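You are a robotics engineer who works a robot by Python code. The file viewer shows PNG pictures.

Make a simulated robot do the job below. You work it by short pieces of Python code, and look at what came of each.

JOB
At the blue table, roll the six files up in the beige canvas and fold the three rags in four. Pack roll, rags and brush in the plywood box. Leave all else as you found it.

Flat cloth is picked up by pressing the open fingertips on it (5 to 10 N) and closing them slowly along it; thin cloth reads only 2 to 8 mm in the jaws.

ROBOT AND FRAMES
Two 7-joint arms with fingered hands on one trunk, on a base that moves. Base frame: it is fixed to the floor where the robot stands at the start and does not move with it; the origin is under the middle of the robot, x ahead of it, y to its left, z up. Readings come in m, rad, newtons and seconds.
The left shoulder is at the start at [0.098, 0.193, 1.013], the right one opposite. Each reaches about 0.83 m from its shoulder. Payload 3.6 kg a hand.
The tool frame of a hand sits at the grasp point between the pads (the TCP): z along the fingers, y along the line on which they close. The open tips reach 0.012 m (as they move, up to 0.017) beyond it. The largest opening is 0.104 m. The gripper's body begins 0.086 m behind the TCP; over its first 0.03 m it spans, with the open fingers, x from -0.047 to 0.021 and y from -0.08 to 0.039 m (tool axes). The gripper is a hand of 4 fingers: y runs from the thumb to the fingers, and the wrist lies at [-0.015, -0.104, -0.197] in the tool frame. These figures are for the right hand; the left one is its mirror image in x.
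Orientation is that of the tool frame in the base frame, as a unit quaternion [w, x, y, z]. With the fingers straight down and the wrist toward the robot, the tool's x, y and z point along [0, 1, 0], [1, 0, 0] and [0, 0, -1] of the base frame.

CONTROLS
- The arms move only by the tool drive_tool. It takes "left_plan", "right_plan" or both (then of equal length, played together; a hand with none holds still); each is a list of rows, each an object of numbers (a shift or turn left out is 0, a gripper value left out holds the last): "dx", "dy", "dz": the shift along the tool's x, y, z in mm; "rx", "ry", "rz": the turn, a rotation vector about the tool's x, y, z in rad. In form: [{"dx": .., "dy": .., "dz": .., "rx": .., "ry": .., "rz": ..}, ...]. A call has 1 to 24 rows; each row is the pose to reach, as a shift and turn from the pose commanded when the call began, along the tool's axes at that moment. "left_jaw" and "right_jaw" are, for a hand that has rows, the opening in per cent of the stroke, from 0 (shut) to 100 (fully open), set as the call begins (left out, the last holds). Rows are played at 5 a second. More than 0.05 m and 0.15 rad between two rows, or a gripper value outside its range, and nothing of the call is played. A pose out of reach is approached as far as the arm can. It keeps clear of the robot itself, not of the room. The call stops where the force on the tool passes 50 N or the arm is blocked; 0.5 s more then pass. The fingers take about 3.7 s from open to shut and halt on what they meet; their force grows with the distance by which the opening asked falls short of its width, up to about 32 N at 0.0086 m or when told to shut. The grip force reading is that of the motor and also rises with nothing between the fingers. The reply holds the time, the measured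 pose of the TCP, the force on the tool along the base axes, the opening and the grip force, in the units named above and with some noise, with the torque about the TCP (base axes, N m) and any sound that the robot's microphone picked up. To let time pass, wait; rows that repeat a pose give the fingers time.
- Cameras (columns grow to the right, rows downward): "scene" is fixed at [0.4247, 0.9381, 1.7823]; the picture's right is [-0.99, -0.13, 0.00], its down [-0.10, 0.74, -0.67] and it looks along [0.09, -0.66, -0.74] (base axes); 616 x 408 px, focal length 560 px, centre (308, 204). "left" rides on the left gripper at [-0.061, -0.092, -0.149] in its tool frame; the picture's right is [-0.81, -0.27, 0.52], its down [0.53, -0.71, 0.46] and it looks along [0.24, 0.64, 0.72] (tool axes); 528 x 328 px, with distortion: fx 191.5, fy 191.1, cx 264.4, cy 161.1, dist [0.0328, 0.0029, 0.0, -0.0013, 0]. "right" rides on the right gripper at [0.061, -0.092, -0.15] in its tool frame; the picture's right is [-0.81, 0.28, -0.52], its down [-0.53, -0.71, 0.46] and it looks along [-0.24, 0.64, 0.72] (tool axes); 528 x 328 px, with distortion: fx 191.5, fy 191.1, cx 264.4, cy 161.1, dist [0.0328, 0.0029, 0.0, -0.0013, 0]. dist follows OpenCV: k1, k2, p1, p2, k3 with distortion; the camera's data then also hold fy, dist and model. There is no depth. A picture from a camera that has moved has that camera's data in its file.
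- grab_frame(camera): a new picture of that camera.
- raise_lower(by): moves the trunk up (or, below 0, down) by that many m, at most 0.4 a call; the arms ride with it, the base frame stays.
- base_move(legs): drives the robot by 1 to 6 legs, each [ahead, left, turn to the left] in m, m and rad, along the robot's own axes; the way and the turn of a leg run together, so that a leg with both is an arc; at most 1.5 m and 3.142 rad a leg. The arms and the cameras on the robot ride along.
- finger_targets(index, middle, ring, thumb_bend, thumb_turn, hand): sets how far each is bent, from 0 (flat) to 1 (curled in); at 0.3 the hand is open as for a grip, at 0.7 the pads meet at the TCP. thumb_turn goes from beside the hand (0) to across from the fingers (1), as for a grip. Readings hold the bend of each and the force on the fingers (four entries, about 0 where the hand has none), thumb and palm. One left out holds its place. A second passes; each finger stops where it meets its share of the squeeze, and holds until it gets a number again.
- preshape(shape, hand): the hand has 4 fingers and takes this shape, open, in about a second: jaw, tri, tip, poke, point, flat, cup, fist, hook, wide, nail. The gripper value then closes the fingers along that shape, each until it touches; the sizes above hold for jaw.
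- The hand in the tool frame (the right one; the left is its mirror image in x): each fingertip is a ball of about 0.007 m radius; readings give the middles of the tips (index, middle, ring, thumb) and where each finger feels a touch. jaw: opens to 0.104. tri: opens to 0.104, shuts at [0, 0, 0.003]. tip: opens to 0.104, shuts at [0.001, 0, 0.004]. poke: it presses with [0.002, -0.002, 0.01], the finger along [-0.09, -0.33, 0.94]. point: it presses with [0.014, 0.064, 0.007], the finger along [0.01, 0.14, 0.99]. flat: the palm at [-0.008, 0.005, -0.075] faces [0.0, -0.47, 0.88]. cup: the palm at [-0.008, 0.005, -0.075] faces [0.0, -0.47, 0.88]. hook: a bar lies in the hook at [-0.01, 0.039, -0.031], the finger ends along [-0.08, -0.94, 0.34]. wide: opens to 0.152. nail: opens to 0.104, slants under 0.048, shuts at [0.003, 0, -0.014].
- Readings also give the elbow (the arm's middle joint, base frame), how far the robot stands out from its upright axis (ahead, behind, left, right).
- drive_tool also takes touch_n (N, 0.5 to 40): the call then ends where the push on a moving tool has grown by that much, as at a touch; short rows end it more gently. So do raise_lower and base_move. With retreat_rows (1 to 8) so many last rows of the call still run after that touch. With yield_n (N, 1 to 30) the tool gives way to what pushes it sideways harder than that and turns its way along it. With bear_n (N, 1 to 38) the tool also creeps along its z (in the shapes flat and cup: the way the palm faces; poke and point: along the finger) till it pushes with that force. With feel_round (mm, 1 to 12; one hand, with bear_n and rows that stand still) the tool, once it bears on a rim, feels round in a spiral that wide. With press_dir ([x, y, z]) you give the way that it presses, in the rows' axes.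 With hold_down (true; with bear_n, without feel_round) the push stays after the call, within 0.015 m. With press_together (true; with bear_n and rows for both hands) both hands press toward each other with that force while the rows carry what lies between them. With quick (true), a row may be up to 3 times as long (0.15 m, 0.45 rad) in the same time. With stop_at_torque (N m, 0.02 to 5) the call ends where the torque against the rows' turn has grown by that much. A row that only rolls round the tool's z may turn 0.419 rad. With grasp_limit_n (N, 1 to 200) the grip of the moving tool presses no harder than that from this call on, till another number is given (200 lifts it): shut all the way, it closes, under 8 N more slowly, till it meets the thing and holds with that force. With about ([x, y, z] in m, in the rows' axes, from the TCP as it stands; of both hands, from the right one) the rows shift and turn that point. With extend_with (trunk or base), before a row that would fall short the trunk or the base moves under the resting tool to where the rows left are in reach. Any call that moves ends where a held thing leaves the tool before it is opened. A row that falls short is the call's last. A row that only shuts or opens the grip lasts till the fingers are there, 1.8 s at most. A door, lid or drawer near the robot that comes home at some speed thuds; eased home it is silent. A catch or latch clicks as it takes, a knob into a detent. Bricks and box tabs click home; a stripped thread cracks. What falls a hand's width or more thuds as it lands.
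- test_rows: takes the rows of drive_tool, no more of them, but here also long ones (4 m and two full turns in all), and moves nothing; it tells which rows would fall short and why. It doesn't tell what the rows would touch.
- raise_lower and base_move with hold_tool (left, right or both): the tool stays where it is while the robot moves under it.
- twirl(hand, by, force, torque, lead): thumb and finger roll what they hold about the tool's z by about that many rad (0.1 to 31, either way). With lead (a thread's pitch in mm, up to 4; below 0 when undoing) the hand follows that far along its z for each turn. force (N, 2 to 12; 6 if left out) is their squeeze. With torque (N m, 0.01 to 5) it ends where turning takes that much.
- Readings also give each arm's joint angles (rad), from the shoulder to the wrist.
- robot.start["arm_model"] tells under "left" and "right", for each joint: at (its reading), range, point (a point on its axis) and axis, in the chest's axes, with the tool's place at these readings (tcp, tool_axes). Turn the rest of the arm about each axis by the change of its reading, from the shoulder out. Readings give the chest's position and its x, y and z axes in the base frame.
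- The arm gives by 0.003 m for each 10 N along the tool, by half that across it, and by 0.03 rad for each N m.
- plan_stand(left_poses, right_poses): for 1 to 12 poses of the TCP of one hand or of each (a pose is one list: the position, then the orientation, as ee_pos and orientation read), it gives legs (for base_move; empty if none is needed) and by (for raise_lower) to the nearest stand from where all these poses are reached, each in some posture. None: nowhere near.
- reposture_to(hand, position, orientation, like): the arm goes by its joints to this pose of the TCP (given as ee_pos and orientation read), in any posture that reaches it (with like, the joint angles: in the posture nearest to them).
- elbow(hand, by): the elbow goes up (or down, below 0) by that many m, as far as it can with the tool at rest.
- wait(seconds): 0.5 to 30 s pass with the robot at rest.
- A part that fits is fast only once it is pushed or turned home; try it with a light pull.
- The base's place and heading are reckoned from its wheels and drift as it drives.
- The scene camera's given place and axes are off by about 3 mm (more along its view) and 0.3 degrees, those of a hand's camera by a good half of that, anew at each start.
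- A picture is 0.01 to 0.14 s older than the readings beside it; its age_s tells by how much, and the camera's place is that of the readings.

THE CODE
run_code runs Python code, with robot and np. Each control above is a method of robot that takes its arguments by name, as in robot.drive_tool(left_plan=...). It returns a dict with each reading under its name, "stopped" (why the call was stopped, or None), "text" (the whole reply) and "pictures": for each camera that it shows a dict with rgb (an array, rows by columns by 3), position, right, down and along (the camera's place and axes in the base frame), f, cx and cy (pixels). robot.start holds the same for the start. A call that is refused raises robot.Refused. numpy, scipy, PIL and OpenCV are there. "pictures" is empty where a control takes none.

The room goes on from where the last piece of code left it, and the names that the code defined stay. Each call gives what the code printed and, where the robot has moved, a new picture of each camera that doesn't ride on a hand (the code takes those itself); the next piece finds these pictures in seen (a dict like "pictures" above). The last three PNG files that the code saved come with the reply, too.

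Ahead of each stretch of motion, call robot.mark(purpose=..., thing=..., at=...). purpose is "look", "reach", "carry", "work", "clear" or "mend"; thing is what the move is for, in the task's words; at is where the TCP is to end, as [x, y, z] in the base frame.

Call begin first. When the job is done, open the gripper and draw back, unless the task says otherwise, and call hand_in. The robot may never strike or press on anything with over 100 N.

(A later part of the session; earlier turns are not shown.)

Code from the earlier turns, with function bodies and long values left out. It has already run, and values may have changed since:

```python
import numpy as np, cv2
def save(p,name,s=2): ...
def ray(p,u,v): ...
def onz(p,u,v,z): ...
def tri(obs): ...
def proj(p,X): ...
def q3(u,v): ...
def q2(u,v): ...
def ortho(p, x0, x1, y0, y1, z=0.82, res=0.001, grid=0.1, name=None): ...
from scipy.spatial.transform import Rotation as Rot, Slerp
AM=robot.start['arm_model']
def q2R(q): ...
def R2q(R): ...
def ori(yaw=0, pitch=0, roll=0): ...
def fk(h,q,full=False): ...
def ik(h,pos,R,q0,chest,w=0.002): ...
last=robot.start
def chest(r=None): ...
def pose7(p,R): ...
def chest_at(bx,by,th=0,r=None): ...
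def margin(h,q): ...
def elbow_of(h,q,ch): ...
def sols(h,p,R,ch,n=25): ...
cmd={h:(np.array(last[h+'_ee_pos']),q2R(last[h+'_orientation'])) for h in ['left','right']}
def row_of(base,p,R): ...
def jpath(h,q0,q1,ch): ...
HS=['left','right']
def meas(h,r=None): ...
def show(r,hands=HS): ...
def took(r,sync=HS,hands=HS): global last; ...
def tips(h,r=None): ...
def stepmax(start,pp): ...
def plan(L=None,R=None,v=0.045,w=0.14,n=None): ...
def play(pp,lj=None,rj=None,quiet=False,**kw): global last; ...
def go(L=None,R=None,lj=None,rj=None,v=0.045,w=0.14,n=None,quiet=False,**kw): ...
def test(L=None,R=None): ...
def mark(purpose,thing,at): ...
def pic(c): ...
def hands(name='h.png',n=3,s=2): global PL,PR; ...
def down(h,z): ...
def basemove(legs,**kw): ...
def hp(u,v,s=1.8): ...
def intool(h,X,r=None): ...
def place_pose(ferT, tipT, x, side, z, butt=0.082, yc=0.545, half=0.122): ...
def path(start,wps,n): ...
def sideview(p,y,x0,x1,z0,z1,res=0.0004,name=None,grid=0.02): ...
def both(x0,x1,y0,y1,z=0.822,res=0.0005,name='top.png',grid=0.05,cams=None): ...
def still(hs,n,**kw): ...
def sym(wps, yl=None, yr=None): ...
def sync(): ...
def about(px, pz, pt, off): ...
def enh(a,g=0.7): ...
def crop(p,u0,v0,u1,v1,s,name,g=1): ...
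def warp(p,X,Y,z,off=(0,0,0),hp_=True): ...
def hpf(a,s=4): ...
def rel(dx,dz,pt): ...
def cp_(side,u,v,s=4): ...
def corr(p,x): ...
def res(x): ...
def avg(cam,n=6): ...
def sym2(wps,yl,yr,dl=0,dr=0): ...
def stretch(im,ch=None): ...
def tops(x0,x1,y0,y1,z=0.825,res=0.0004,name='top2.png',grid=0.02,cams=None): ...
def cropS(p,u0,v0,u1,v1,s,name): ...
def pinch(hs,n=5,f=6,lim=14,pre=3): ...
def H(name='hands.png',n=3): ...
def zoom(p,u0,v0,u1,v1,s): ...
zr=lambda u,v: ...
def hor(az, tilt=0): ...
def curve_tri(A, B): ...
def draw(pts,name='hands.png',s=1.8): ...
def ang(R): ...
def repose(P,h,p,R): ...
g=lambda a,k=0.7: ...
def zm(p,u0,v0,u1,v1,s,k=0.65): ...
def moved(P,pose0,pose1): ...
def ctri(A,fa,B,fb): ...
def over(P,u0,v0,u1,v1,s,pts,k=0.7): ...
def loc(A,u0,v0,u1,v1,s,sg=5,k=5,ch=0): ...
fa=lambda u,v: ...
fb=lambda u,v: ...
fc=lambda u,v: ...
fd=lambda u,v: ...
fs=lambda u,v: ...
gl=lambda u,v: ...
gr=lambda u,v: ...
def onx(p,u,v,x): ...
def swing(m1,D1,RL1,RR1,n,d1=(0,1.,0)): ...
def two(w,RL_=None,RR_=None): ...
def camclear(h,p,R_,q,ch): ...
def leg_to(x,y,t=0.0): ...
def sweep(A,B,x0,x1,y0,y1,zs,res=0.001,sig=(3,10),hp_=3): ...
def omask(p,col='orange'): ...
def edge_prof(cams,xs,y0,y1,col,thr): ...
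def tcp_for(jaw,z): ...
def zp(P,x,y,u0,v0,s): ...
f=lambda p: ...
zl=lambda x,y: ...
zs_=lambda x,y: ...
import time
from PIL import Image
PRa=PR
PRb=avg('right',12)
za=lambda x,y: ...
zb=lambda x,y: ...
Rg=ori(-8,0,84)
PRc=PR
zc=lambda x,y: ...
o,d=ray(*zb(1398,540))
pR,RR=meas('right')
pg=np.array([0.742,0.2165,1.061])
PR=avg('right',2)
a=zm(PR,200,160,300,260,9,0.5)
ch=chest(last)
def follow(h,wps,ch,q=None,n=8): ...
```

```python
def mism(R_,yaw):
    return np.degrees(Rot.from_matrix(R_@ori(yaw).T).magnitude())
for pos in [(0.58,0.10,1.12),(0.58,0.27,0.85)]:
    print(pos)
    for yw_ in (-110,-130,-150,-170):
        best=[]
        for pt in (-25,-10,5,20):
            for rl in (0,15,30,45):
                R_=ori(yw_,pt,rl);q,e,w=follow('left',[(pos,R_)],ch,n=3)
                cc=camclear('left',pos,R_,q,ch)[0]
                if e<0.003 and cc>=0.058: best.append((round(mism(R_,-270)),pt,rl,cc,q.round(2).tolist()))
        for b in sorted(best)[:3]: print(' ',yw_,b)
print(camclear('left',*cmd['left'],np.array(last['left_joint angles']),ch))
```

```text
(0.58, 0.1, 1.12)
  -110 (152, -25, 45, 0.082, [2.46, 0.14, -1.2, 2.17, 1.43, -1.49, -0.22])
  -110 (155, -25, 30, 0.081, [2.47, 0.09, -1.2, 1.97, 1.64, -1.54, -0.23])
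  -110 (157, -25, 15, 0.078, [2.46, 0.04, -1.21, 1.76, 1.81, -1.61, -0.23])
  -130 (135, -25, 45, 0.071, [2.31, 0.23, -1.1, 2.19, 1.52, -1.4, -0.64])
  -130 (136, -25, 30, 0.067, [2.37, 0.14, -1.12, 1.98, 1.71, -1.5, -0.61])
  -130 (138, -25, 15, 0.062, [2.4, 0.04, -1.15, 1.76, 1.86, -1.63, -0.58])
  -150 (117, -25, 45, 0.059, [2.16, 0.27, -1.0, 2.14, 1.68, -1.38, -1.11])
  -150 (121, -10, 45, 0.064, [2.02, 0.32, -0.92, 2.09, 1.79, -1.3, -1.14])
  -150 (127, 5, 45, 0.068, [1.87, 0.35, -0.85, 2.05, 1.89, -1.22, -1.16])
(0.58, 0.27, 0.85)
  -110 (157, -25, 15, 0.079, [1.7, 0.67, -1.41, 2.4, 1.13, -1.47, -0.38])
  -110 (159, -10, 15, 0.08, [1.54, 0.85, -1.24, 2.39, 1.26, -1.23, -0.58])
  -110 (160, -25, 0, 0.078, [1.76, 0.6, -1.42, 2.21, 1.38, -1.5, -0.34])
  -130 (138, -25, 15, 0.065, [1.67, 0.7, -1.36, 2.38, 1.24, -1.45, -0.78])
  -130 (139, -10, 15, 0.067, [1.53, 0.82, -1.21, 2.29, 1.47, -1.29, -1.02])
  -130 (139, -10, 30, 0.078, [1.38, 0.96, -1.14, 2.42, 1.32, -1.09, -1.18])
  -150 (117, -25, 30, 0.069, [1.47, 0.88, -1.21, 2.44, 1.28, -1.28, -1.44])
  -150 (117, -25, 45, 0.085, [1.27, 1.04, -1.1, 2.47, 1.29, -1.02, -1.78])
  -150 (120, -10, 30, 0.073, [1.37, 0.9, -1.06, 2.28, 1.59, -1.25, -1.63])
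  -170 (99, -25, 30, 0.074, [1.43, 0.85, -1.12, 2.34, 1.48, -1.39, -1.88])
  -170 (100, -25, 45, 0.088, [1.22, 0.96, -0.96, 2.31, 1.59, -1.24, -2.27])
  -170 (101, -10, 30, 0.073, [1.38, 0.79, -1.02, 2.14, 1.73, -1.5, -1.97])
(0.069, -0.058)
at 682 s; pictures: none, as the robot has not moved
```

```python
sync()
def swing2(m1,D1,eL0,eL1,eR0,eR1,n,d1,Dmid=0.0,lead=1.0):
    pL,RL=cmd['left'];pR,RR=cmd['right']
    m0=(pL+pR)/2;d0=pL-pR;D0=np.linalg.norm(d0);d0=d0/D0;d1=np.array(d1,float);m1=np.array(m1)
    k=np.arange(n);vel=np.minimum(1,np.minimum((k+1)/2.6,(n-k)/3.2));u=np.cumsum(vel);u/=u[-1]
    th=np.arccos(d0@d1);pp={'left':[],'right':[]}
    for s in np.clip(u,0,1):
        sy=1-(1-s)**lead;sr=s**lead
        d=(np.sin((1-sr)*th)*d0+np.sin(sr*th)*d1)/np.sin(th);m=m0+(m1-m0)*s;D=D0+(D1-D0)*s-Dmid*np.sin(np.pi*s)
        eL=np.array(eL0)+(np.array(eL1)-eL0)*s
        eR=np.array(eR0)+(np.array(eR1)-eR0)*np.array([sy,s,sr])
        pp['left'].append((m+d*D/2,ori(*eL)));pp['right'].append((m-d*D/2,ori(*eR)))
    print(D0,[stepmax(cmd[h],pp[h]) for h in HS]);return pp
pp=swing2([0.67,0.03,1.10],0.175,(-100,20,10),(-155,0,42),(-8,0,84),(90,0,0),24,(-1,0,0),Dmid=0.008,lead=1.25)
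t=robot.test_rows(**{h+'_plan':[row_of(cmd[h],*x) for x in pp[h]] for h in HS})['text'];print(t[:400])
for h in HS:
    q=np.array(last[h+'_joint angles'])
    for i,(p,R_) in enumerate(pp[h]):
        q,e=ik(h,p,R_,q,ch)
        if i%4==3: print(h,i,p.round(3),round(e,4),q.round(2),elbow_of(h,q,ch).round(2),camclear(h,p,R_,q,ch))
    e_=(-155,0,42) if h=='left' else (90,0,0)
    for y,z in [(0.10,0.97),(0.2,0.88),(0.28,0.845)]:
        p=np.array([pp[h][-1][0][0],y,z]);q,e=ik(h,p,ori(*e_),q,ch);print('  lay',p.round(3),round(e,4),q.round(2),elbow_of(h,q,ch).round(2),camclear(h,p,ori(*e_),q,ch))
```

```text
0.18422651817803 [(np.float64(0.013323999925171076), 0.05205255280255504), (np.float64(0.009113825136488198), 0.10809506993009618)]
every row is in reach
left fingertips at the last pose, as now bent (base frame): [[0.58, 0.033, 1.091], [0.584, 0.021, 1.101], [0.591, 0.012, 1.117], [0.588, 0.03, 1.097]]
right fingertips at the last pose, as now bent (base frame): [[0.75, 0.033, 1.096], [0.768, 0.03, 1.095], [0.784, 0.03, 1.099], [0.757, 0.027, 1.097]]
left 3 [0.683 0.206 1.227] 0.0 [ 2.19  0.49 -0.81  1.58  2.07 -1.45 -0.62] [0.59 0.54 1.17] (0.067, -0.061)
left 7 [0.658 0.169 1.208] 0.0 [ 2.16  0.42 -0.83  1.67  2.03 -1.42 -0.7 ] [0.6  0.52 1.17] (0.066, -0.062)
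left 11 [0.634 0.133 1.184] 0.0 [ 2.13  0.35 -0.85  1.76  1.99 -1.38 -0.8 ] [0.61 0.5  1.16] (0.065, -0.063)
left 15 [0.611 0.095 1.157] 0.0 [ 2.08  0.27 -0.89  1.82  1.93 -1.33 -0.92] [0.62 0.47 1.14] (0.064, -0.064)
left 19 [0.592 0.057 1.125] 0.0 [ 2.01  0.19 -0.94  1.86  1.86 -1.28 -1.09] [0.62 0.45 1.12] (0.065, -0.063)
left 23 [0.582 0.03  1.1  ] 0.0 [ 1.95  0.13 -0.99  1.85  1.82 -1.25 -1.25] [0.62 0.43 1.1 ] (0.066, -0.062)
  lay [0.582 0.1   0.97 ] 0.0 [ 1.64  0.42 -1.08  2.09  1.72 -1.17 -1.45] [0.58 0.51 1.01] (0.073, -0.053)
  lay [0.582 0.2   0.88 ] 0.0 [ 1.38  0.77 -1.06  2.16  1.79 -1.13 -1.82] [0.5  0.61 0.98] (0.081, -0.041)
  lay [0.582 0.28  0.845] 0.0 [ 1.24  1.   -1.    2.13  1.93 -1.15 -2.13] [0.45 0.66 1.  ] (0.086, -0.027)
right 3 [0.744 0.188 1.059] 0.0 [ 2.09  1.08 -1.69  2.03  2.54 -0.15  0.37] [ 0.48 -0.24  1.13] (0.091, 0.0)
right 7 [0.75  0.154 1.06 ] 0.0 [ 2.1   0.97 -1.56  1.66  2.6  -0.79  0.11] [ 0.51 -0.22  1.13] (0.091, 0.0)
right 11 [0.757 0.12  1.065] 0.0 [ 2.2   0.81 -1.54  1.33  2.54 -1.26 -0.15] [ 0.55 -0.18  1.15] (0.088, -0.023)
right 15 [0.761 0.086 1.075] 0.0 [ 2.28  0.71 -1.53  1.17  2.42 -1.52 -0.46] [ 0.56 -0.16  1.18] (0.071, -0.056)
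right 19 [0.761 0.053 1.088] 0.0 [ 2.35  0.74 -1.5   1.22  2.3  -1.59 -0.76] [ 0.55 -0.16  1.19] (0.054, -0.073)
right 23 [0.758 0.03  1.1  ] 0.0 [ 2.38  0.85 -1.46  1.37  2.23 -1.55 -0.93] [ 0.53 -0.19  1.2 ] (0.049, -0.076)
  lay [0.758 0.1   0.97 ] 0.0 [ 2.16  0.81 -1.54  1.58  2.1  -1.21 -0.89] [ 0.54 -0.18  1.15] (0.071, -0.056)
  lay [0.758 0.2   0.88 ] 0.0 [ 2.03  0.59 -1.63  1.54  1.94 -0.96 -0.77] [ 0.58 -0.12  1.11] (0.084, -0.035)
  lay [0.758 0.28  0.845] 0.0 [ 1.98  0.36 -1.67  1.41  1.87 -0.87 -0.68] [ 0.61 -0.06  1.09] (0.087, -0.025)
at 682 s; pictures: scene
```

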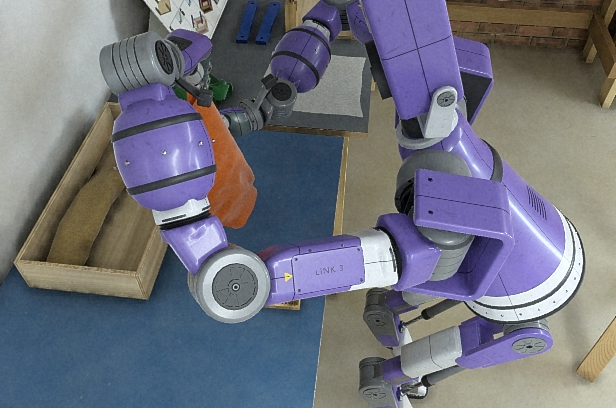

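```python
pp=swing2([0.665,0.005,1.10],0.175,(-100,20,10),(-155,0,44),(-8,0,84),(86,24,-6),24,(-1,0,0),Dmid=0.008,lead=1.25)
t=robot.test_rows(**{h+'_plan':[row_of(cmd[h],*x) for x in pp[h]] for h in HS})['text'];print(t[:60])
ok=t.startswith('every')
for h in HS:
    q=np.array(last[h+'_joint angles']);cc=[]
    for i,(p,R_) in enumerate(pp[h]):
        q,e=ik(h,p,R_,q,ch);cc.append(camclear(h,p,R_,q,ch)[0])
    print(h,min(cc));ok=ok and min(cc)>=0.058
if ok:
    mark('mend','orange rag',pp['left'][-1][0])
    play(pp);print(last['left_fingertips'],last['right_fingertips'])
    print([camclear(h,*cmd[h],np.array(last[h+'_joint angles']),chest(last)) for h in HS])
    for _ in range(2): time.sleep(2.3);PR=avg('right',1)
    H(n=5)
```

```text
0.18422651817803 [(np.float64(0.014218803125440221), 0.05279315674438241), (np.float64(0.010165114638977504), 0.10394023620871157)]
every row is in reach
left fingertips at the last pose, as n
left 0.067
right 0.059
t 687.2 stopped: None
  left [0.5778 0.006  1.0991] ypr [-155.    -0.1   43.9] F [0.7, -0.3, -0.2] w 0.0 gf 22.4 ff [0.1, 0.0, 0.0, 0.0, 0.0, 0.0] q [ 1.94  0.08 -1.02  1.83  1.77 -1.2  -1.25]
  right [0.7516 0.005  1.1003] ypr [86.  24.  -5.9] F [0.5, 0.1, -0.4] w 0.0 gf 24.2 ff [0.1, 0.1, 0.0, 0.1, 0.1, 0.0] q [ 1.92  1.08 -0.97  1.5   2.33 -1.36 -1.04]
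   left joints allow a turn about the tool's z of: [2.618, -2.443] | right joints allow a turn about the tool's z of: [4.189, -1.92] | stops so far: 1
[[-0.0072, 0.0009, 0.0039], [0.0093, 0.0039, 0.0052], [0.0279, -0.0002, 0.0003], [0.0017, -0.0042, 0.004]] [[0.0081, 0.0023, 0.0044], [-0.0106, 0.0021, 0.0054], [-0.0267, 0.0005, 0.0014], [-0.0003, 0.0003, 0.0026]]
[(0.07, -0.058), (0.058, -0.07)]
at 689 s; pictures: scene, hands.png
```

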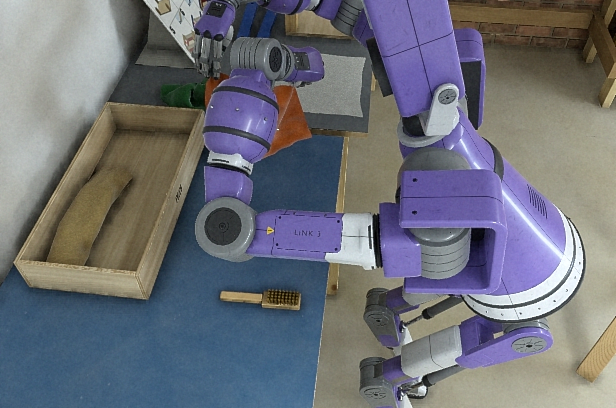

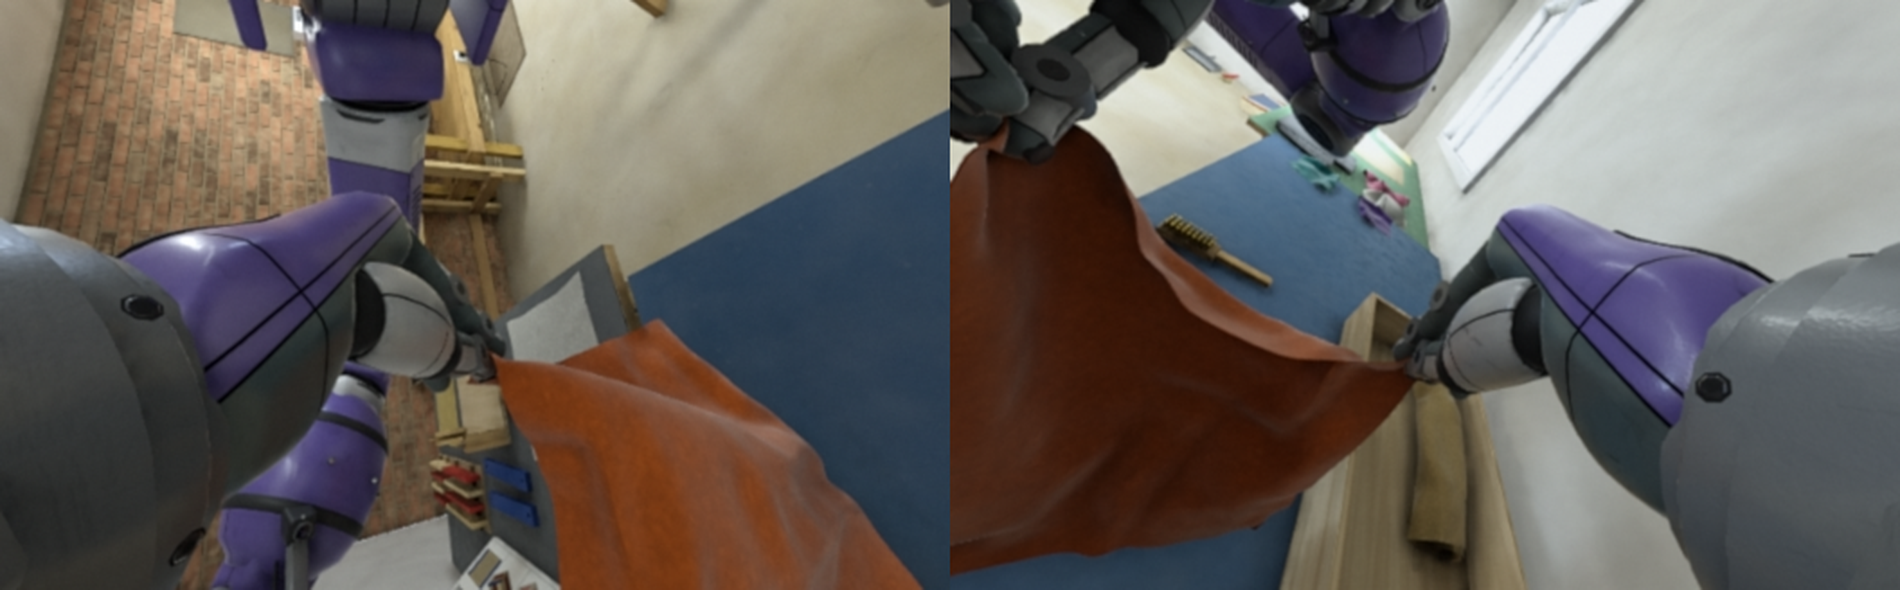

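```python
PL=avg('left',10);PR=avg('right',10);S=avg('scene',8)
Sx=dict(S);Sx['position']=np.array(S['position'])+[0.002,0.011,0]
Image.fromarray(zm(PR,0,40,280,328,5,0.5).astype(np.uint8)).save('z1.png')
Image.fromarray(np.hstack([zm(PL,250,150,528,328,4,0.6)[:700],zm(S,190,60,330,200,5,0.7)]).astype(np.uint8)).save('z.png')
```

```text
at 689 s; pictures: z1.png, z.png
```

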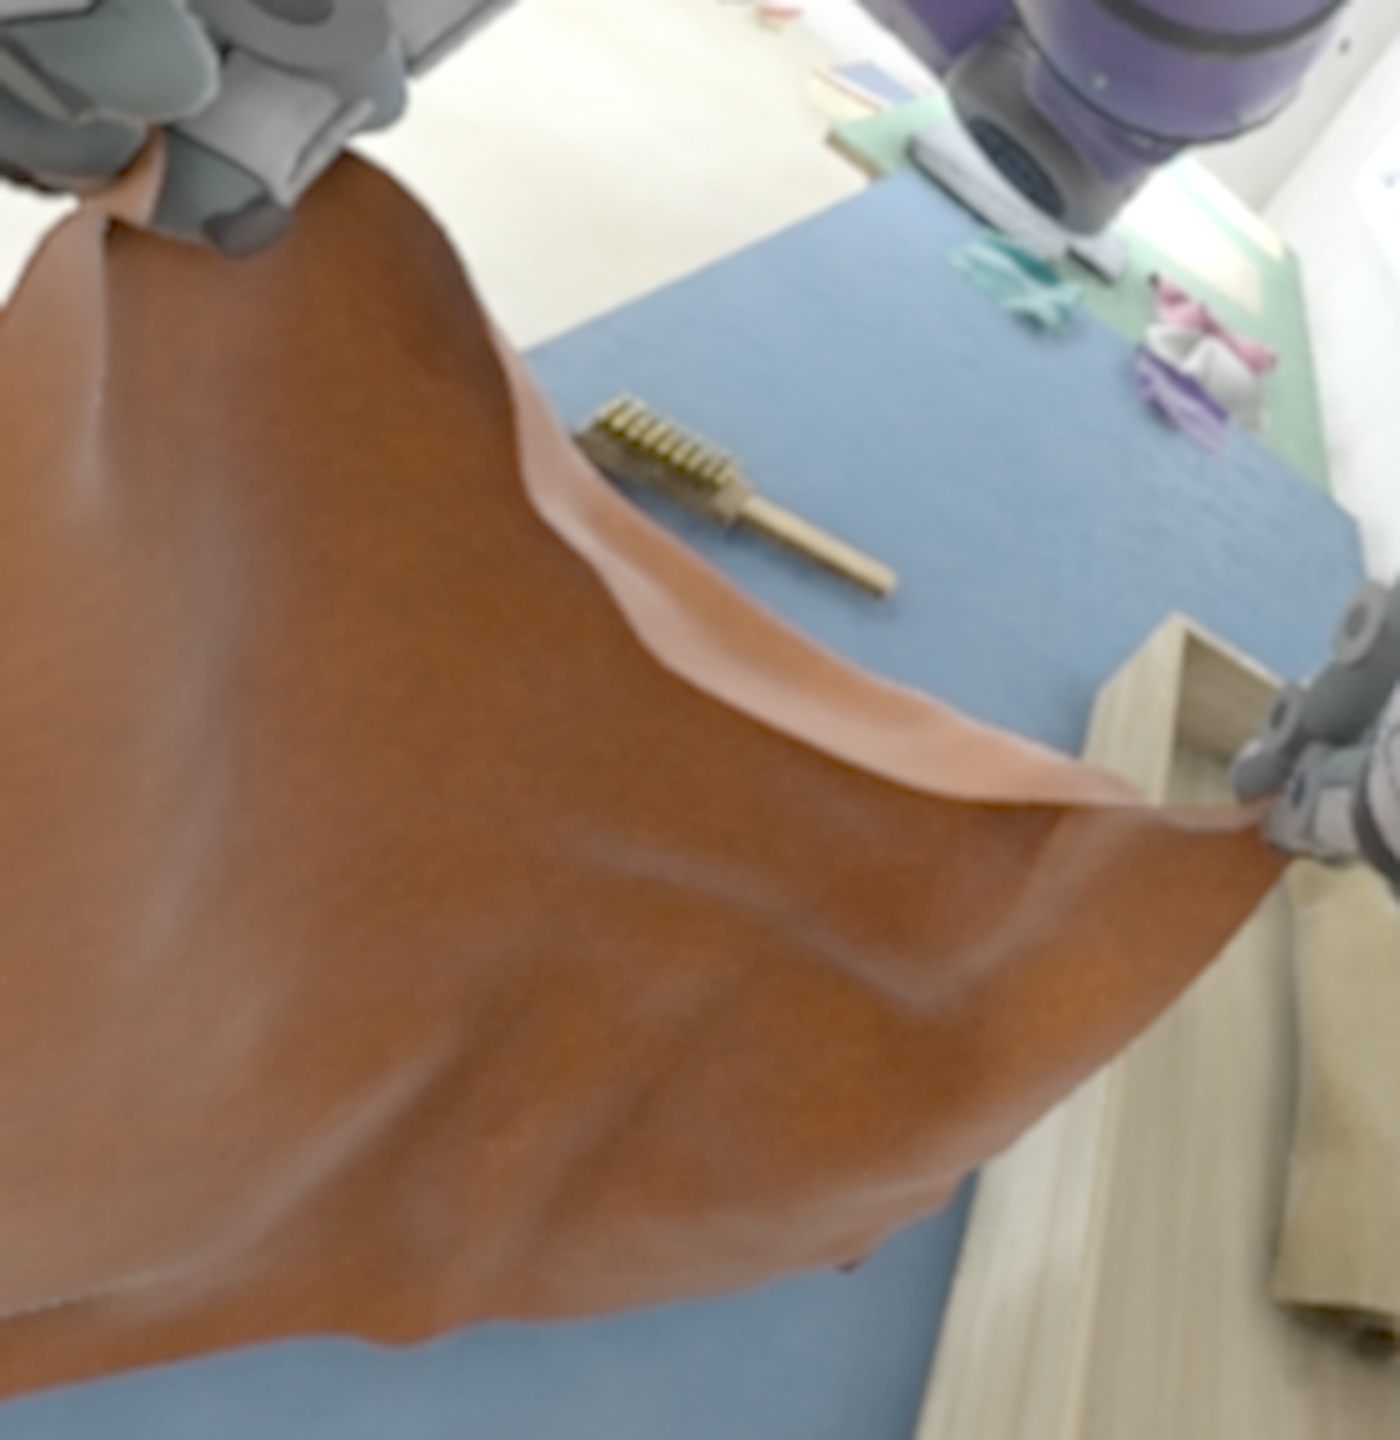

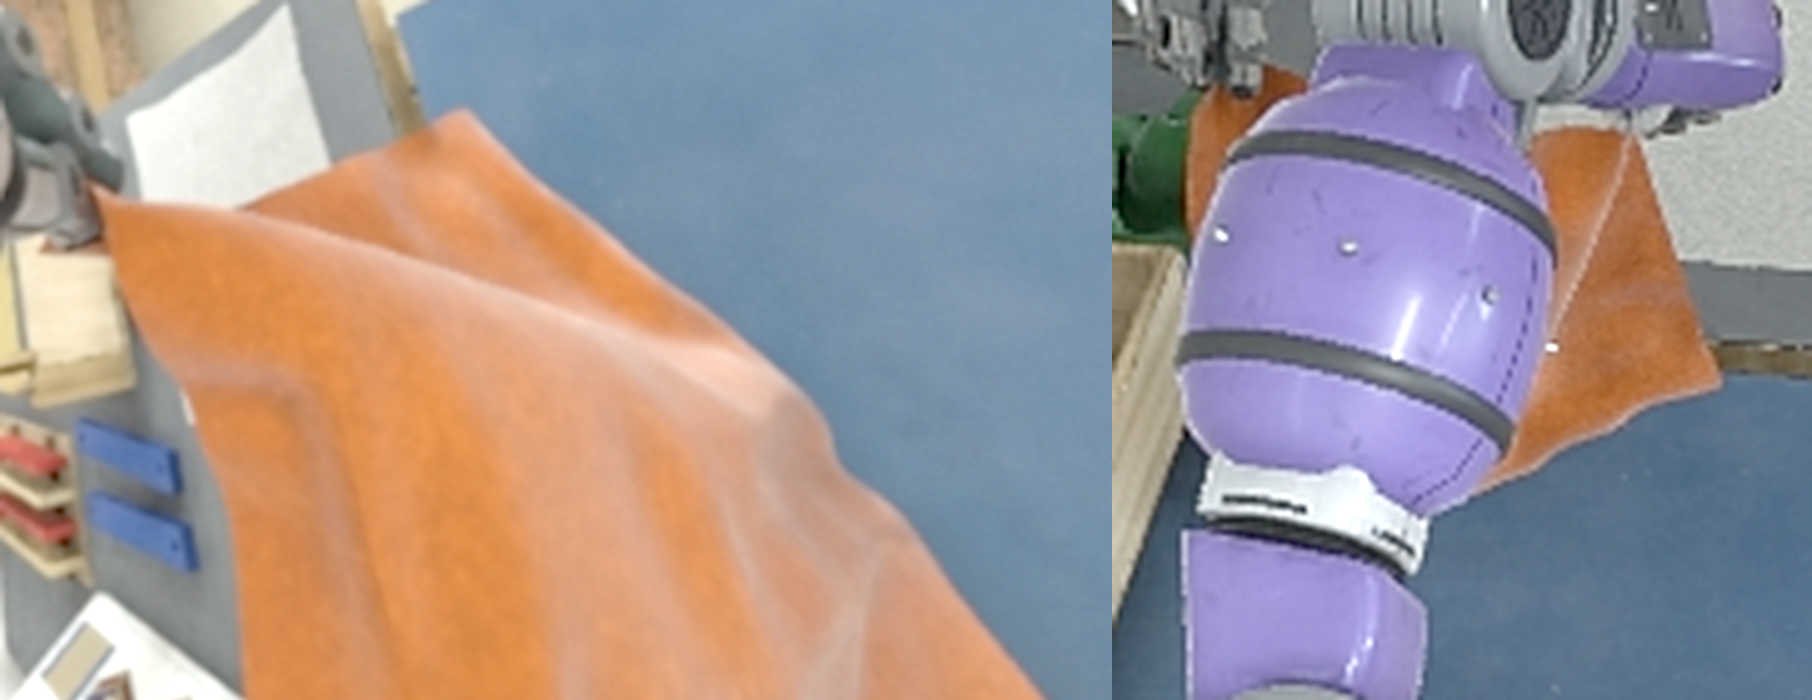

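```python
zl=lambda x,y: zp(PL,x,y,250,150,4); zs_=lambda x,y: zp(Sx,x-1112,y,190,60,5); zr=lambda x,y: zp(PR,x,y,0,40,5)
print('B',tri([zl(467,108),zs_(1720,385)]))
for uv in [(850,1270),(400,1345),(975,1170)]:
    print(uv,[onz(*zr(*uv),z).round(3) for z in (0.85,0.88,0.92,0.96)])
for a,b in [((185,390),(528,490)),((232,520),(665,660)),((105,205),(350,150))]:
    print(tri([zl(*a),zr(*b)]))
```

```text
B (array([ 0.5536, -0.071 ,  0.8809]), [0.0001, 0.0001])
(850, 1270) [array([0.782, 0.025, 0.85 ]), array([0.771, 0.012, 0.88 ]), array([ 0.758, -0.006,  0.92 ]), array([ 0.745, -0.025,  0.96 ])]
(400, 1345) [array([ 0.686, -0.011,  0.85 ]), array([ 0.684, -0.022,  0.88 ]), array([ 0.682, -0.036,  0.92 ]), array([ 0.68, -0.05,  0.96])]
(975, 1170) [array([0.813, 0.064, 0.85 ]), array([0.8  , 0.047, 0.88 ]), array([0.783, 0.025, 0.92 ]), array([0.766, 0.002, 0.96 ])]
(array([0.6254, 0.0031, 1.0774]), [0.0011, 0.0011])
(array([ 0.6534, -0.0043,  1.0681]), [0.0025, 0.0025])
(array([0.5847, 0.023 , 1.0975]), [0.0001, 0.0001])
at 689 s; pictures: none, as the robot has not moved
```

```python
sync()
wp=[(0.03,1.05,0.178,-157,20),(0.09,0.985,0.184,-161,12),(0.16,0.925,0.188,-165,2),(0.225,0.875,0.19,-168,-6),(0.262,0.85,0.19,-170,-10)]
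Lw=[((0.665-D/2,y,z),ori(yl,-5,44)) for y,z,D,yl,pr in wp]
Rw=[((0.665+D/2,y,z-0.002),ori(88,pr,-6)) for y,z,D,yl,pr in wp]
pp=plan(Lw,Rw,v=0.022);print(len(pp['left']))
t=robot.test_rows(**{h+'_plan':[row_of(cmd[h],*x) for x in pp[h]] for h in HS})['text'];print(t[:60])
ok=t.startswith('every');ch=chest(last)
for h in HS:
    q=np.array(last[h+'_joint angles']);cc=[];el=[]
    for i,(p,R_) in enumerate(pp[h]):
        q,e=ik(h,p,R_,q,ch);cc.append(camclear(h,p,R_,q,ch)[0]);el.append(elbow_of(h,q,ch)[2])
    print(h,min(cc),min(el));ok=ok and min(cc)>=0.056 and min(el)>0.94
if ok:
    mark('mend','orange rag',Lw[-1][0])
    play(pp);print(last['left_fingertips'],last['right_fingertips'])
    H(n=5)
```

```text
19
every row is in reach
left fingertips at the last pose, as n
left 0.07 0.9908907545320144
right 0.059 1.071321110691144
t 693.6 stopped: None
  left [0.5698 0.2624 0.8495] ypr [-169.6   -4.8   44.1] F [0.4, 0.1, 0.2] w 0.0 gf 21.6 ff [0.0, 0.1, 0.0, 0.0, 0.1, 0.1] q [ 1.32  0.9  -1.05  2.1   1.93 -1.3  -2.28]
  right [0.7608 0.2615 0.8473] ypr [87.9 -9.9 -6.2] F [0.4, 0.0, -0.4] w 0.0 gf 24.6 ff [0.0, 0.1, 0.0, 0.0, 0.0, 0.1] q [ 1.91  0.36 -1.52  1.51  1.5  -1.07 -0.46]
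   left joints allow a turn about the tool's z of: [1.571, -2.443] | right joints allow a turn about the tool's z of: [1.222, -1.396] | stops so far: 1
[[-0.0072, 0.0009, 0.0039], [0.0093, 0.0039, 0.0052], [0.0279, -0.0002, 0.0003], [0.0017, -0.0042, 0.004]] [[0.0081, 0.0023, 0.0044], [-0.0106, 0.0021, 0.0054], [-0.0267, 0.0005, 0.0014], [-0.0013, 0.0002, 0.0018]]
at 694 s; pictures: scene, hands.png
```

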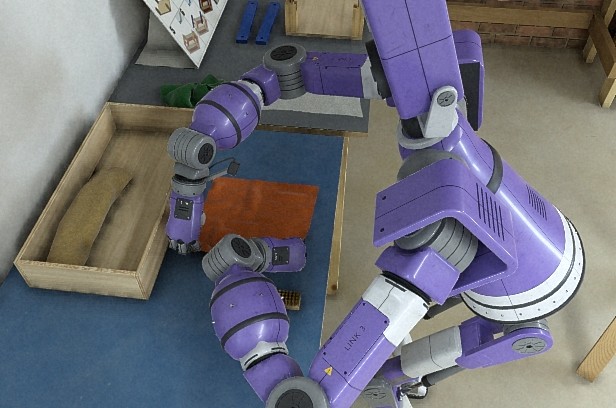

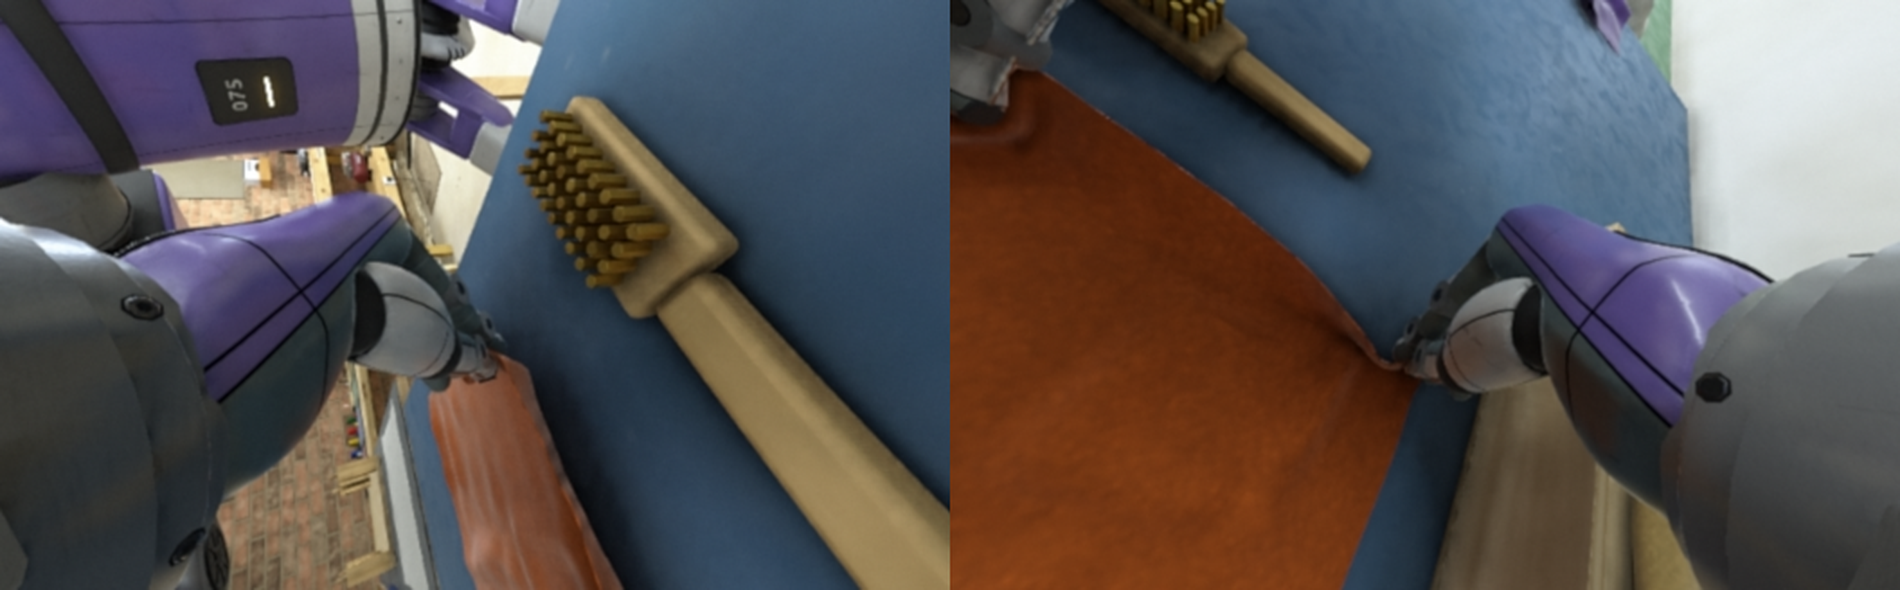

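```python
PL=avg('left',8);PR=avg('right',8);S=avg('scene',8)
Sx=dict(S);Sx['position']=np.array(S['position'])+[0.002,0.011,0]
print(PL['position'])
Image.fromarray(np.hstack([zm(PR,0,0,110,110,8,0.5),zm(PL,220,160,330,270,8,0.6)]).astype(np.uint8)).save('z.png')
ortho(Sx,0.45,0.87,-0.08,0.42,z=0.823,res=0.0005,grid=0.05).save('s0.png')
```

```text
[0.63   0.4218 0.9211]
at 694 s; pictures: z.png, s0.png
```

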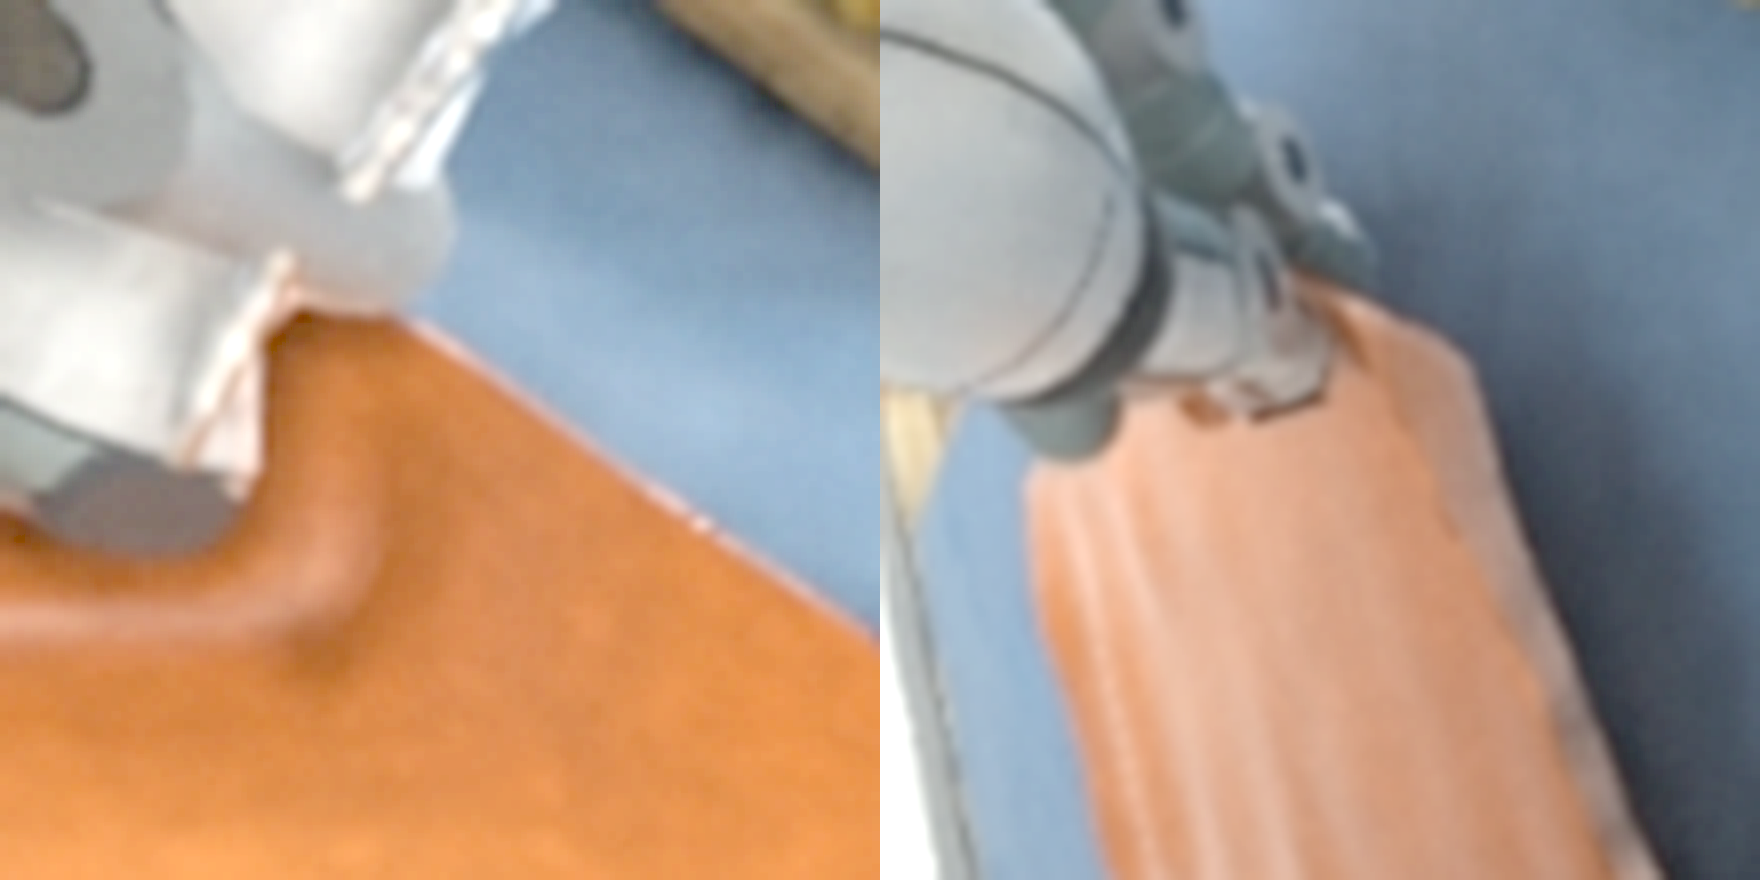

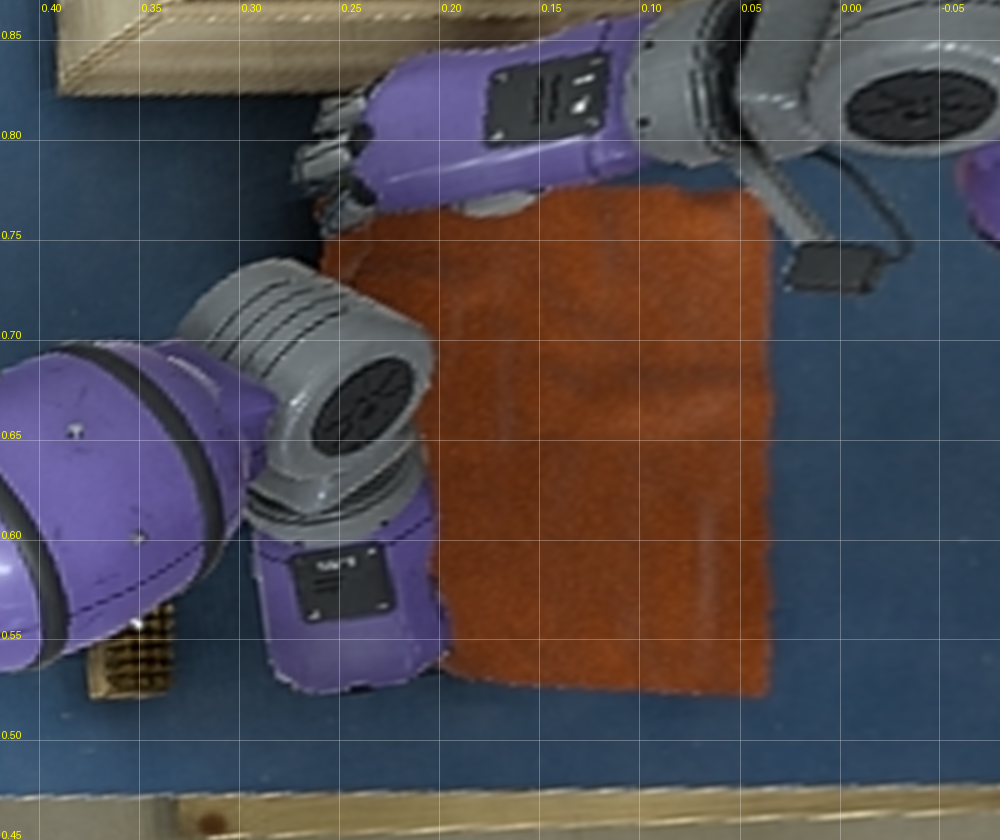

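```python
sync()
mark('clear','orange rag',(0.65,0.25,0.93))
pR,RR=cmd['right']
go(L=[((0.556,0.270,0.844),ori(-170,-5,39)),((0.528,0.283,0.842),ori(-170,-5,33))],n=7,lj=22,quiet=True)
Lw=[((0.52,0.29,0.875),ori(-160,0,32)),((0.55,0.305,0.93),ori(-110,8,20)),((0.61,0.29,0.95),ori(-50,5,8)),((0.64,0.255,0.945),ori(0,0,0))]
Rw=[((0.765,0.275,0.875),ori(85,-10,-6)),((0.735,0.20,0.93),ori(55,0,-3)),((0.68,0.11,0.95),ori(22,0,0)),((0.64,0.07,0.945),ori(0,0,0))]
go(R=[((0.763,0.270,0.843),RR)],n=4,rj=22,quiet=True)
test(L=Lw,R=Rw)
H(n=3)
```

```text
left hand would fall short: row 9, 10, 11, 12, 13, 14, 15, 16, 17, 18, 19, 20, 21, 22, 23, 24 (row 9: joint 4 at its end (1 is at the shoulder); short by 0.003 m and 0.07 rad; another posture of the arm reaches the last pose; with extend_with the robot looks for a place from which the rows are in reach) | right hand would fall short: row 22, 23, 24 (row 22: joint 4 at its end (1 is at the shoulder); short by 0.006 m and 0.035 rad; the last pose is in reach with the trunk moved by 0.05 m; with extend_with the robot looks for a place from which the rows are in reach)
at 696 s; pictures: scene, hands.png
```

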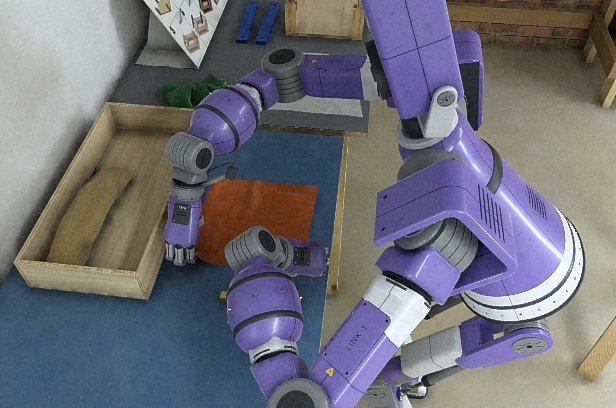

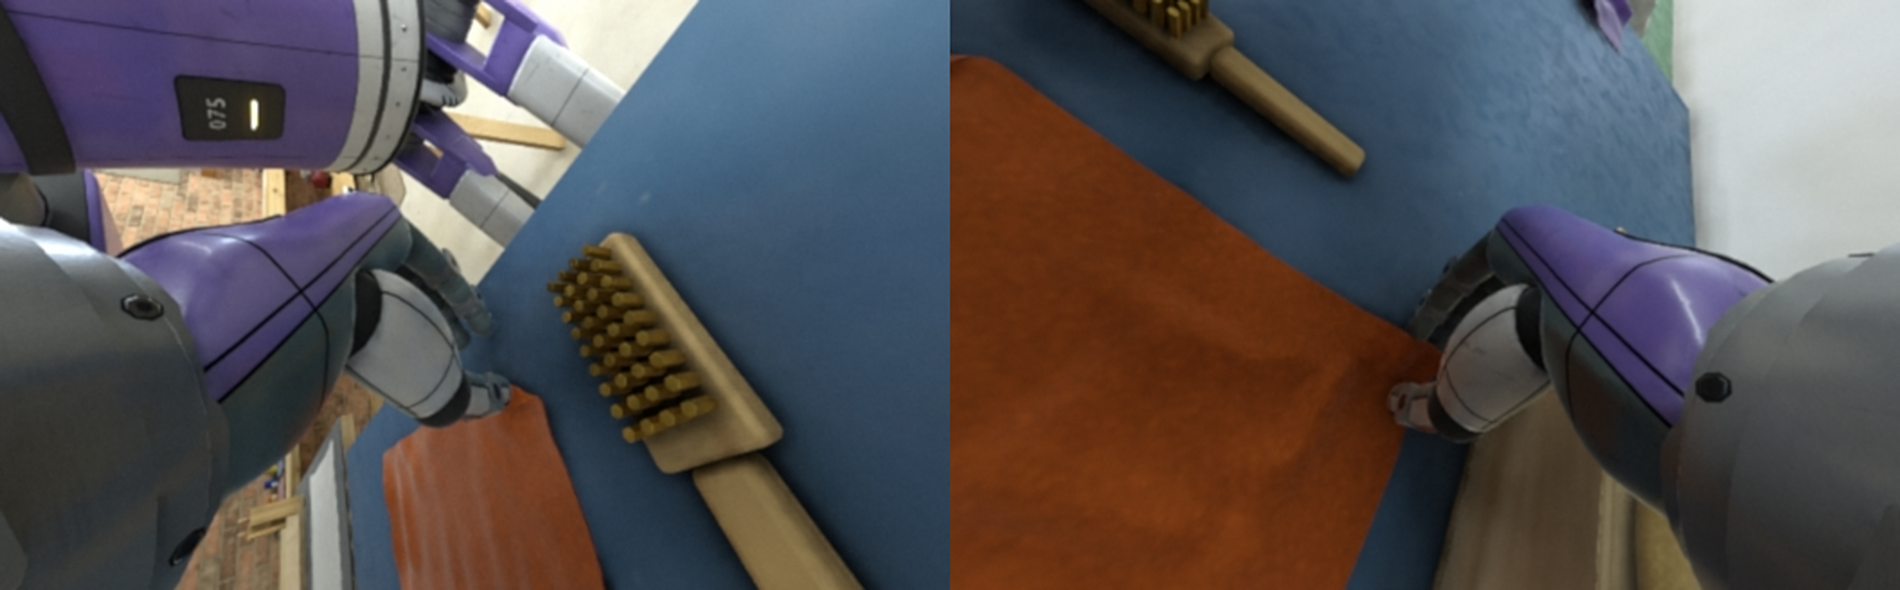

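```python
for dz in (0.08,0.12,0.16):
    try: c=chest_at(last['chest position'][2]+dz)
    except Exception as e: print(e);break
```

```text
chest_at() missing 1 required positional argument: 'by'
at 696 s; pictures: none, as the robot has not moved
```

```python
def pose(p,R_):
    q=Rot.from_matrix(R_).as_quat();return [float(x) for x in p]+[float(q[3]),float(q[0]),float(q[1]),float(q[2])]
pts=[(0.65,0.8345),(0.65,0.93),(0.73,0.968),(0.68,0.918),(0.63,0.882),(0.57,0.8365),(0.525,0.838),(0.53,0.89)]
print(robot.plan_stand(left_poses=[pose((x,0.2475,z),ori(0)) for x,z in pts],right_poses=[pose((x,0.0725,z),ori(0)) for x,z in pts])['text'][:400])
print(robot.start['chest position'],robot.start['chest axes'])
print(last['chest position'],last['chest axes'])
for r_ in (robot.start,last):
    cp,cR=chest(r_);print(cp+cR@np.array(AM['left']['point'][1]))
```

```text
legs: [[-0.075, -0.075, 0.0]]
by: 0.1
[0.0824, -0.0, 1.0247] [[0.7958, 0.0, -0.6056], [0.0, 1.0, 0.0], [0.6056, 0.0, 0.7958]]
[0.2931, 0.219, 1.1424] [[0.8598, -0.0022, -0.5106], [0.0025, 1.0, -0.0001], [0.5106, -0.0013, 0.8598]]
[0.0983 0.1926 1.0126]
[0.3108 0.4116 1.1322]
at 696 s; pictures: scene
```

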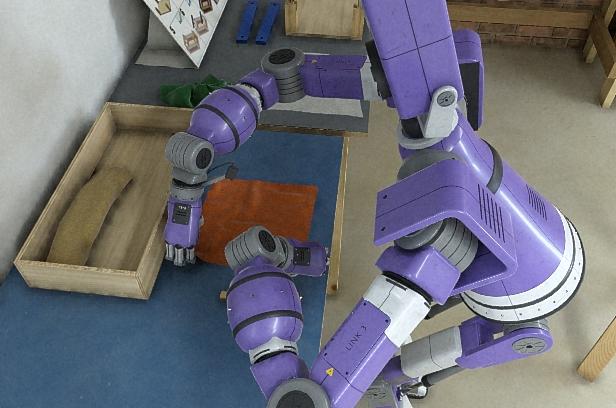

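```python
sync()
go(L=[((0.524,0.288,0.87),ori(-168,-3,33)),((0.535,0.295,0.92),ori(-155,0,30))],R=[((0.765,0.274,0.87),ori(87,-10,-6)),((0.755,0.25,0.92),ori(75,-3,-4))],quiet=True)
mark('reach','orange rag',(0.65,0.2475,0.8345))
basemove([leg_to(0.07,0.16)])
Lw=[((0.50,0.28,0.95),ori(-100,5,18)),((0.59,0.27,0.955),ori(-48,2,8)),((0.64,0.25,0.945),ori(0,0,0))]
Rw=[((0.61,0.13,0.945),ori(48,0,-2)),((0.63,0.085,0.95),ori(22,0,0)),((0.64,0.07,0.945),ori(0,0,0))]
test(L=Lw,R=Rw)
pp=plan(Lw,Rw);print([round(float(np.linalg.norm(a[0]-b[0])),3) for a,b in zip(pp['left'],pp['right'])])
```

```text
t 699.4 stopped: None
  left [0.369  0.2368 0.9205] ypr [-154.8    0.4   30.1] F [0.1, 0.3, 0.4] w 0.0211 gf 0.0 ff [0.1, 0.0, 0.0, 0.1, 0.0, 0.0] q [ 1.48  1.05 -0.99  2.35  2.02 -1.29 -1.72]
  right [0.5892 0.1932 0.9207] ypr [75.5 -3.1 -3.7] F [0.4, 0.1, -0.1] w 0.0241 gf 0.1 ff [0.1, 0.0, 0.0, 0.0, 0.0, 0.0] q [ 1.99  0.49 -1.44  1.68  1.5  -1.06 -0.16]
   stops so far: 1
every row is in reach
[0.219, 0.21, 0.201, 0.194, 0.19, 0.187, 0.186, 0.184, 0.183, 0.183, 0.184, 0.185, 0.186, 0.187, 0.188, 0.188, 0.187, 0.186, 0.185, 0.183, 0.181, 0.18]
at 699 s; pictures: scene
```

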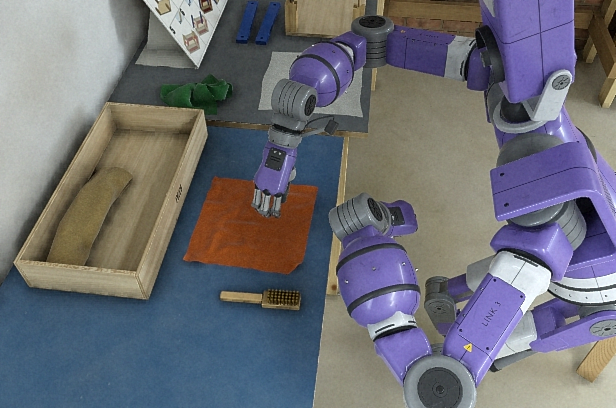

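```python
S=avg('scene',12)
Sx=dict(S);Sx['position']=np.array(S['position'])+[0.002,0.011,0]
ortho(Sx,0.47,0.85,-0.02,0.40,z=0.823,res=0.0004,grid=0.02).save('s0.png')
print(last['robot x, y, heading'])
```

```text
[0.07, 0.155, 0.006]
at 699 s; pictures: s0.png
```

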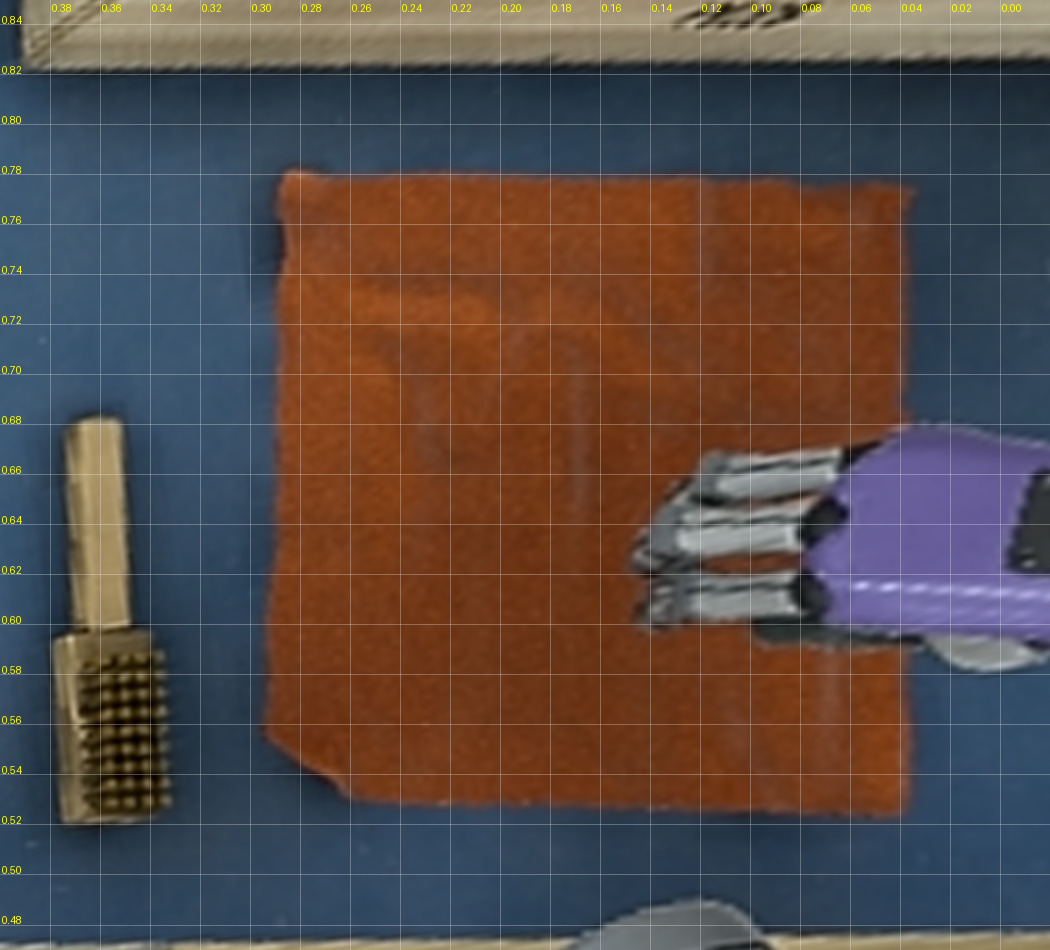

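```python
Lw=[((0.47,0.275,0.94),ori(-100,5,18)),((0.53,0.28,0.935),ori(-48,2,8)),((0.555,0.28,0.91),ori(0,0,0))]
Rw=[((0.62,0.125,0.94),ori(48,0,-2)),((0.64,0.085,0.94),ori(22,0,0)),((0.645,0.075,0.93),ori(0,0,0))]
test(L=Lw,R=Rw)
```

```text
every row is in reach
at 699 s; pictures: scene
```

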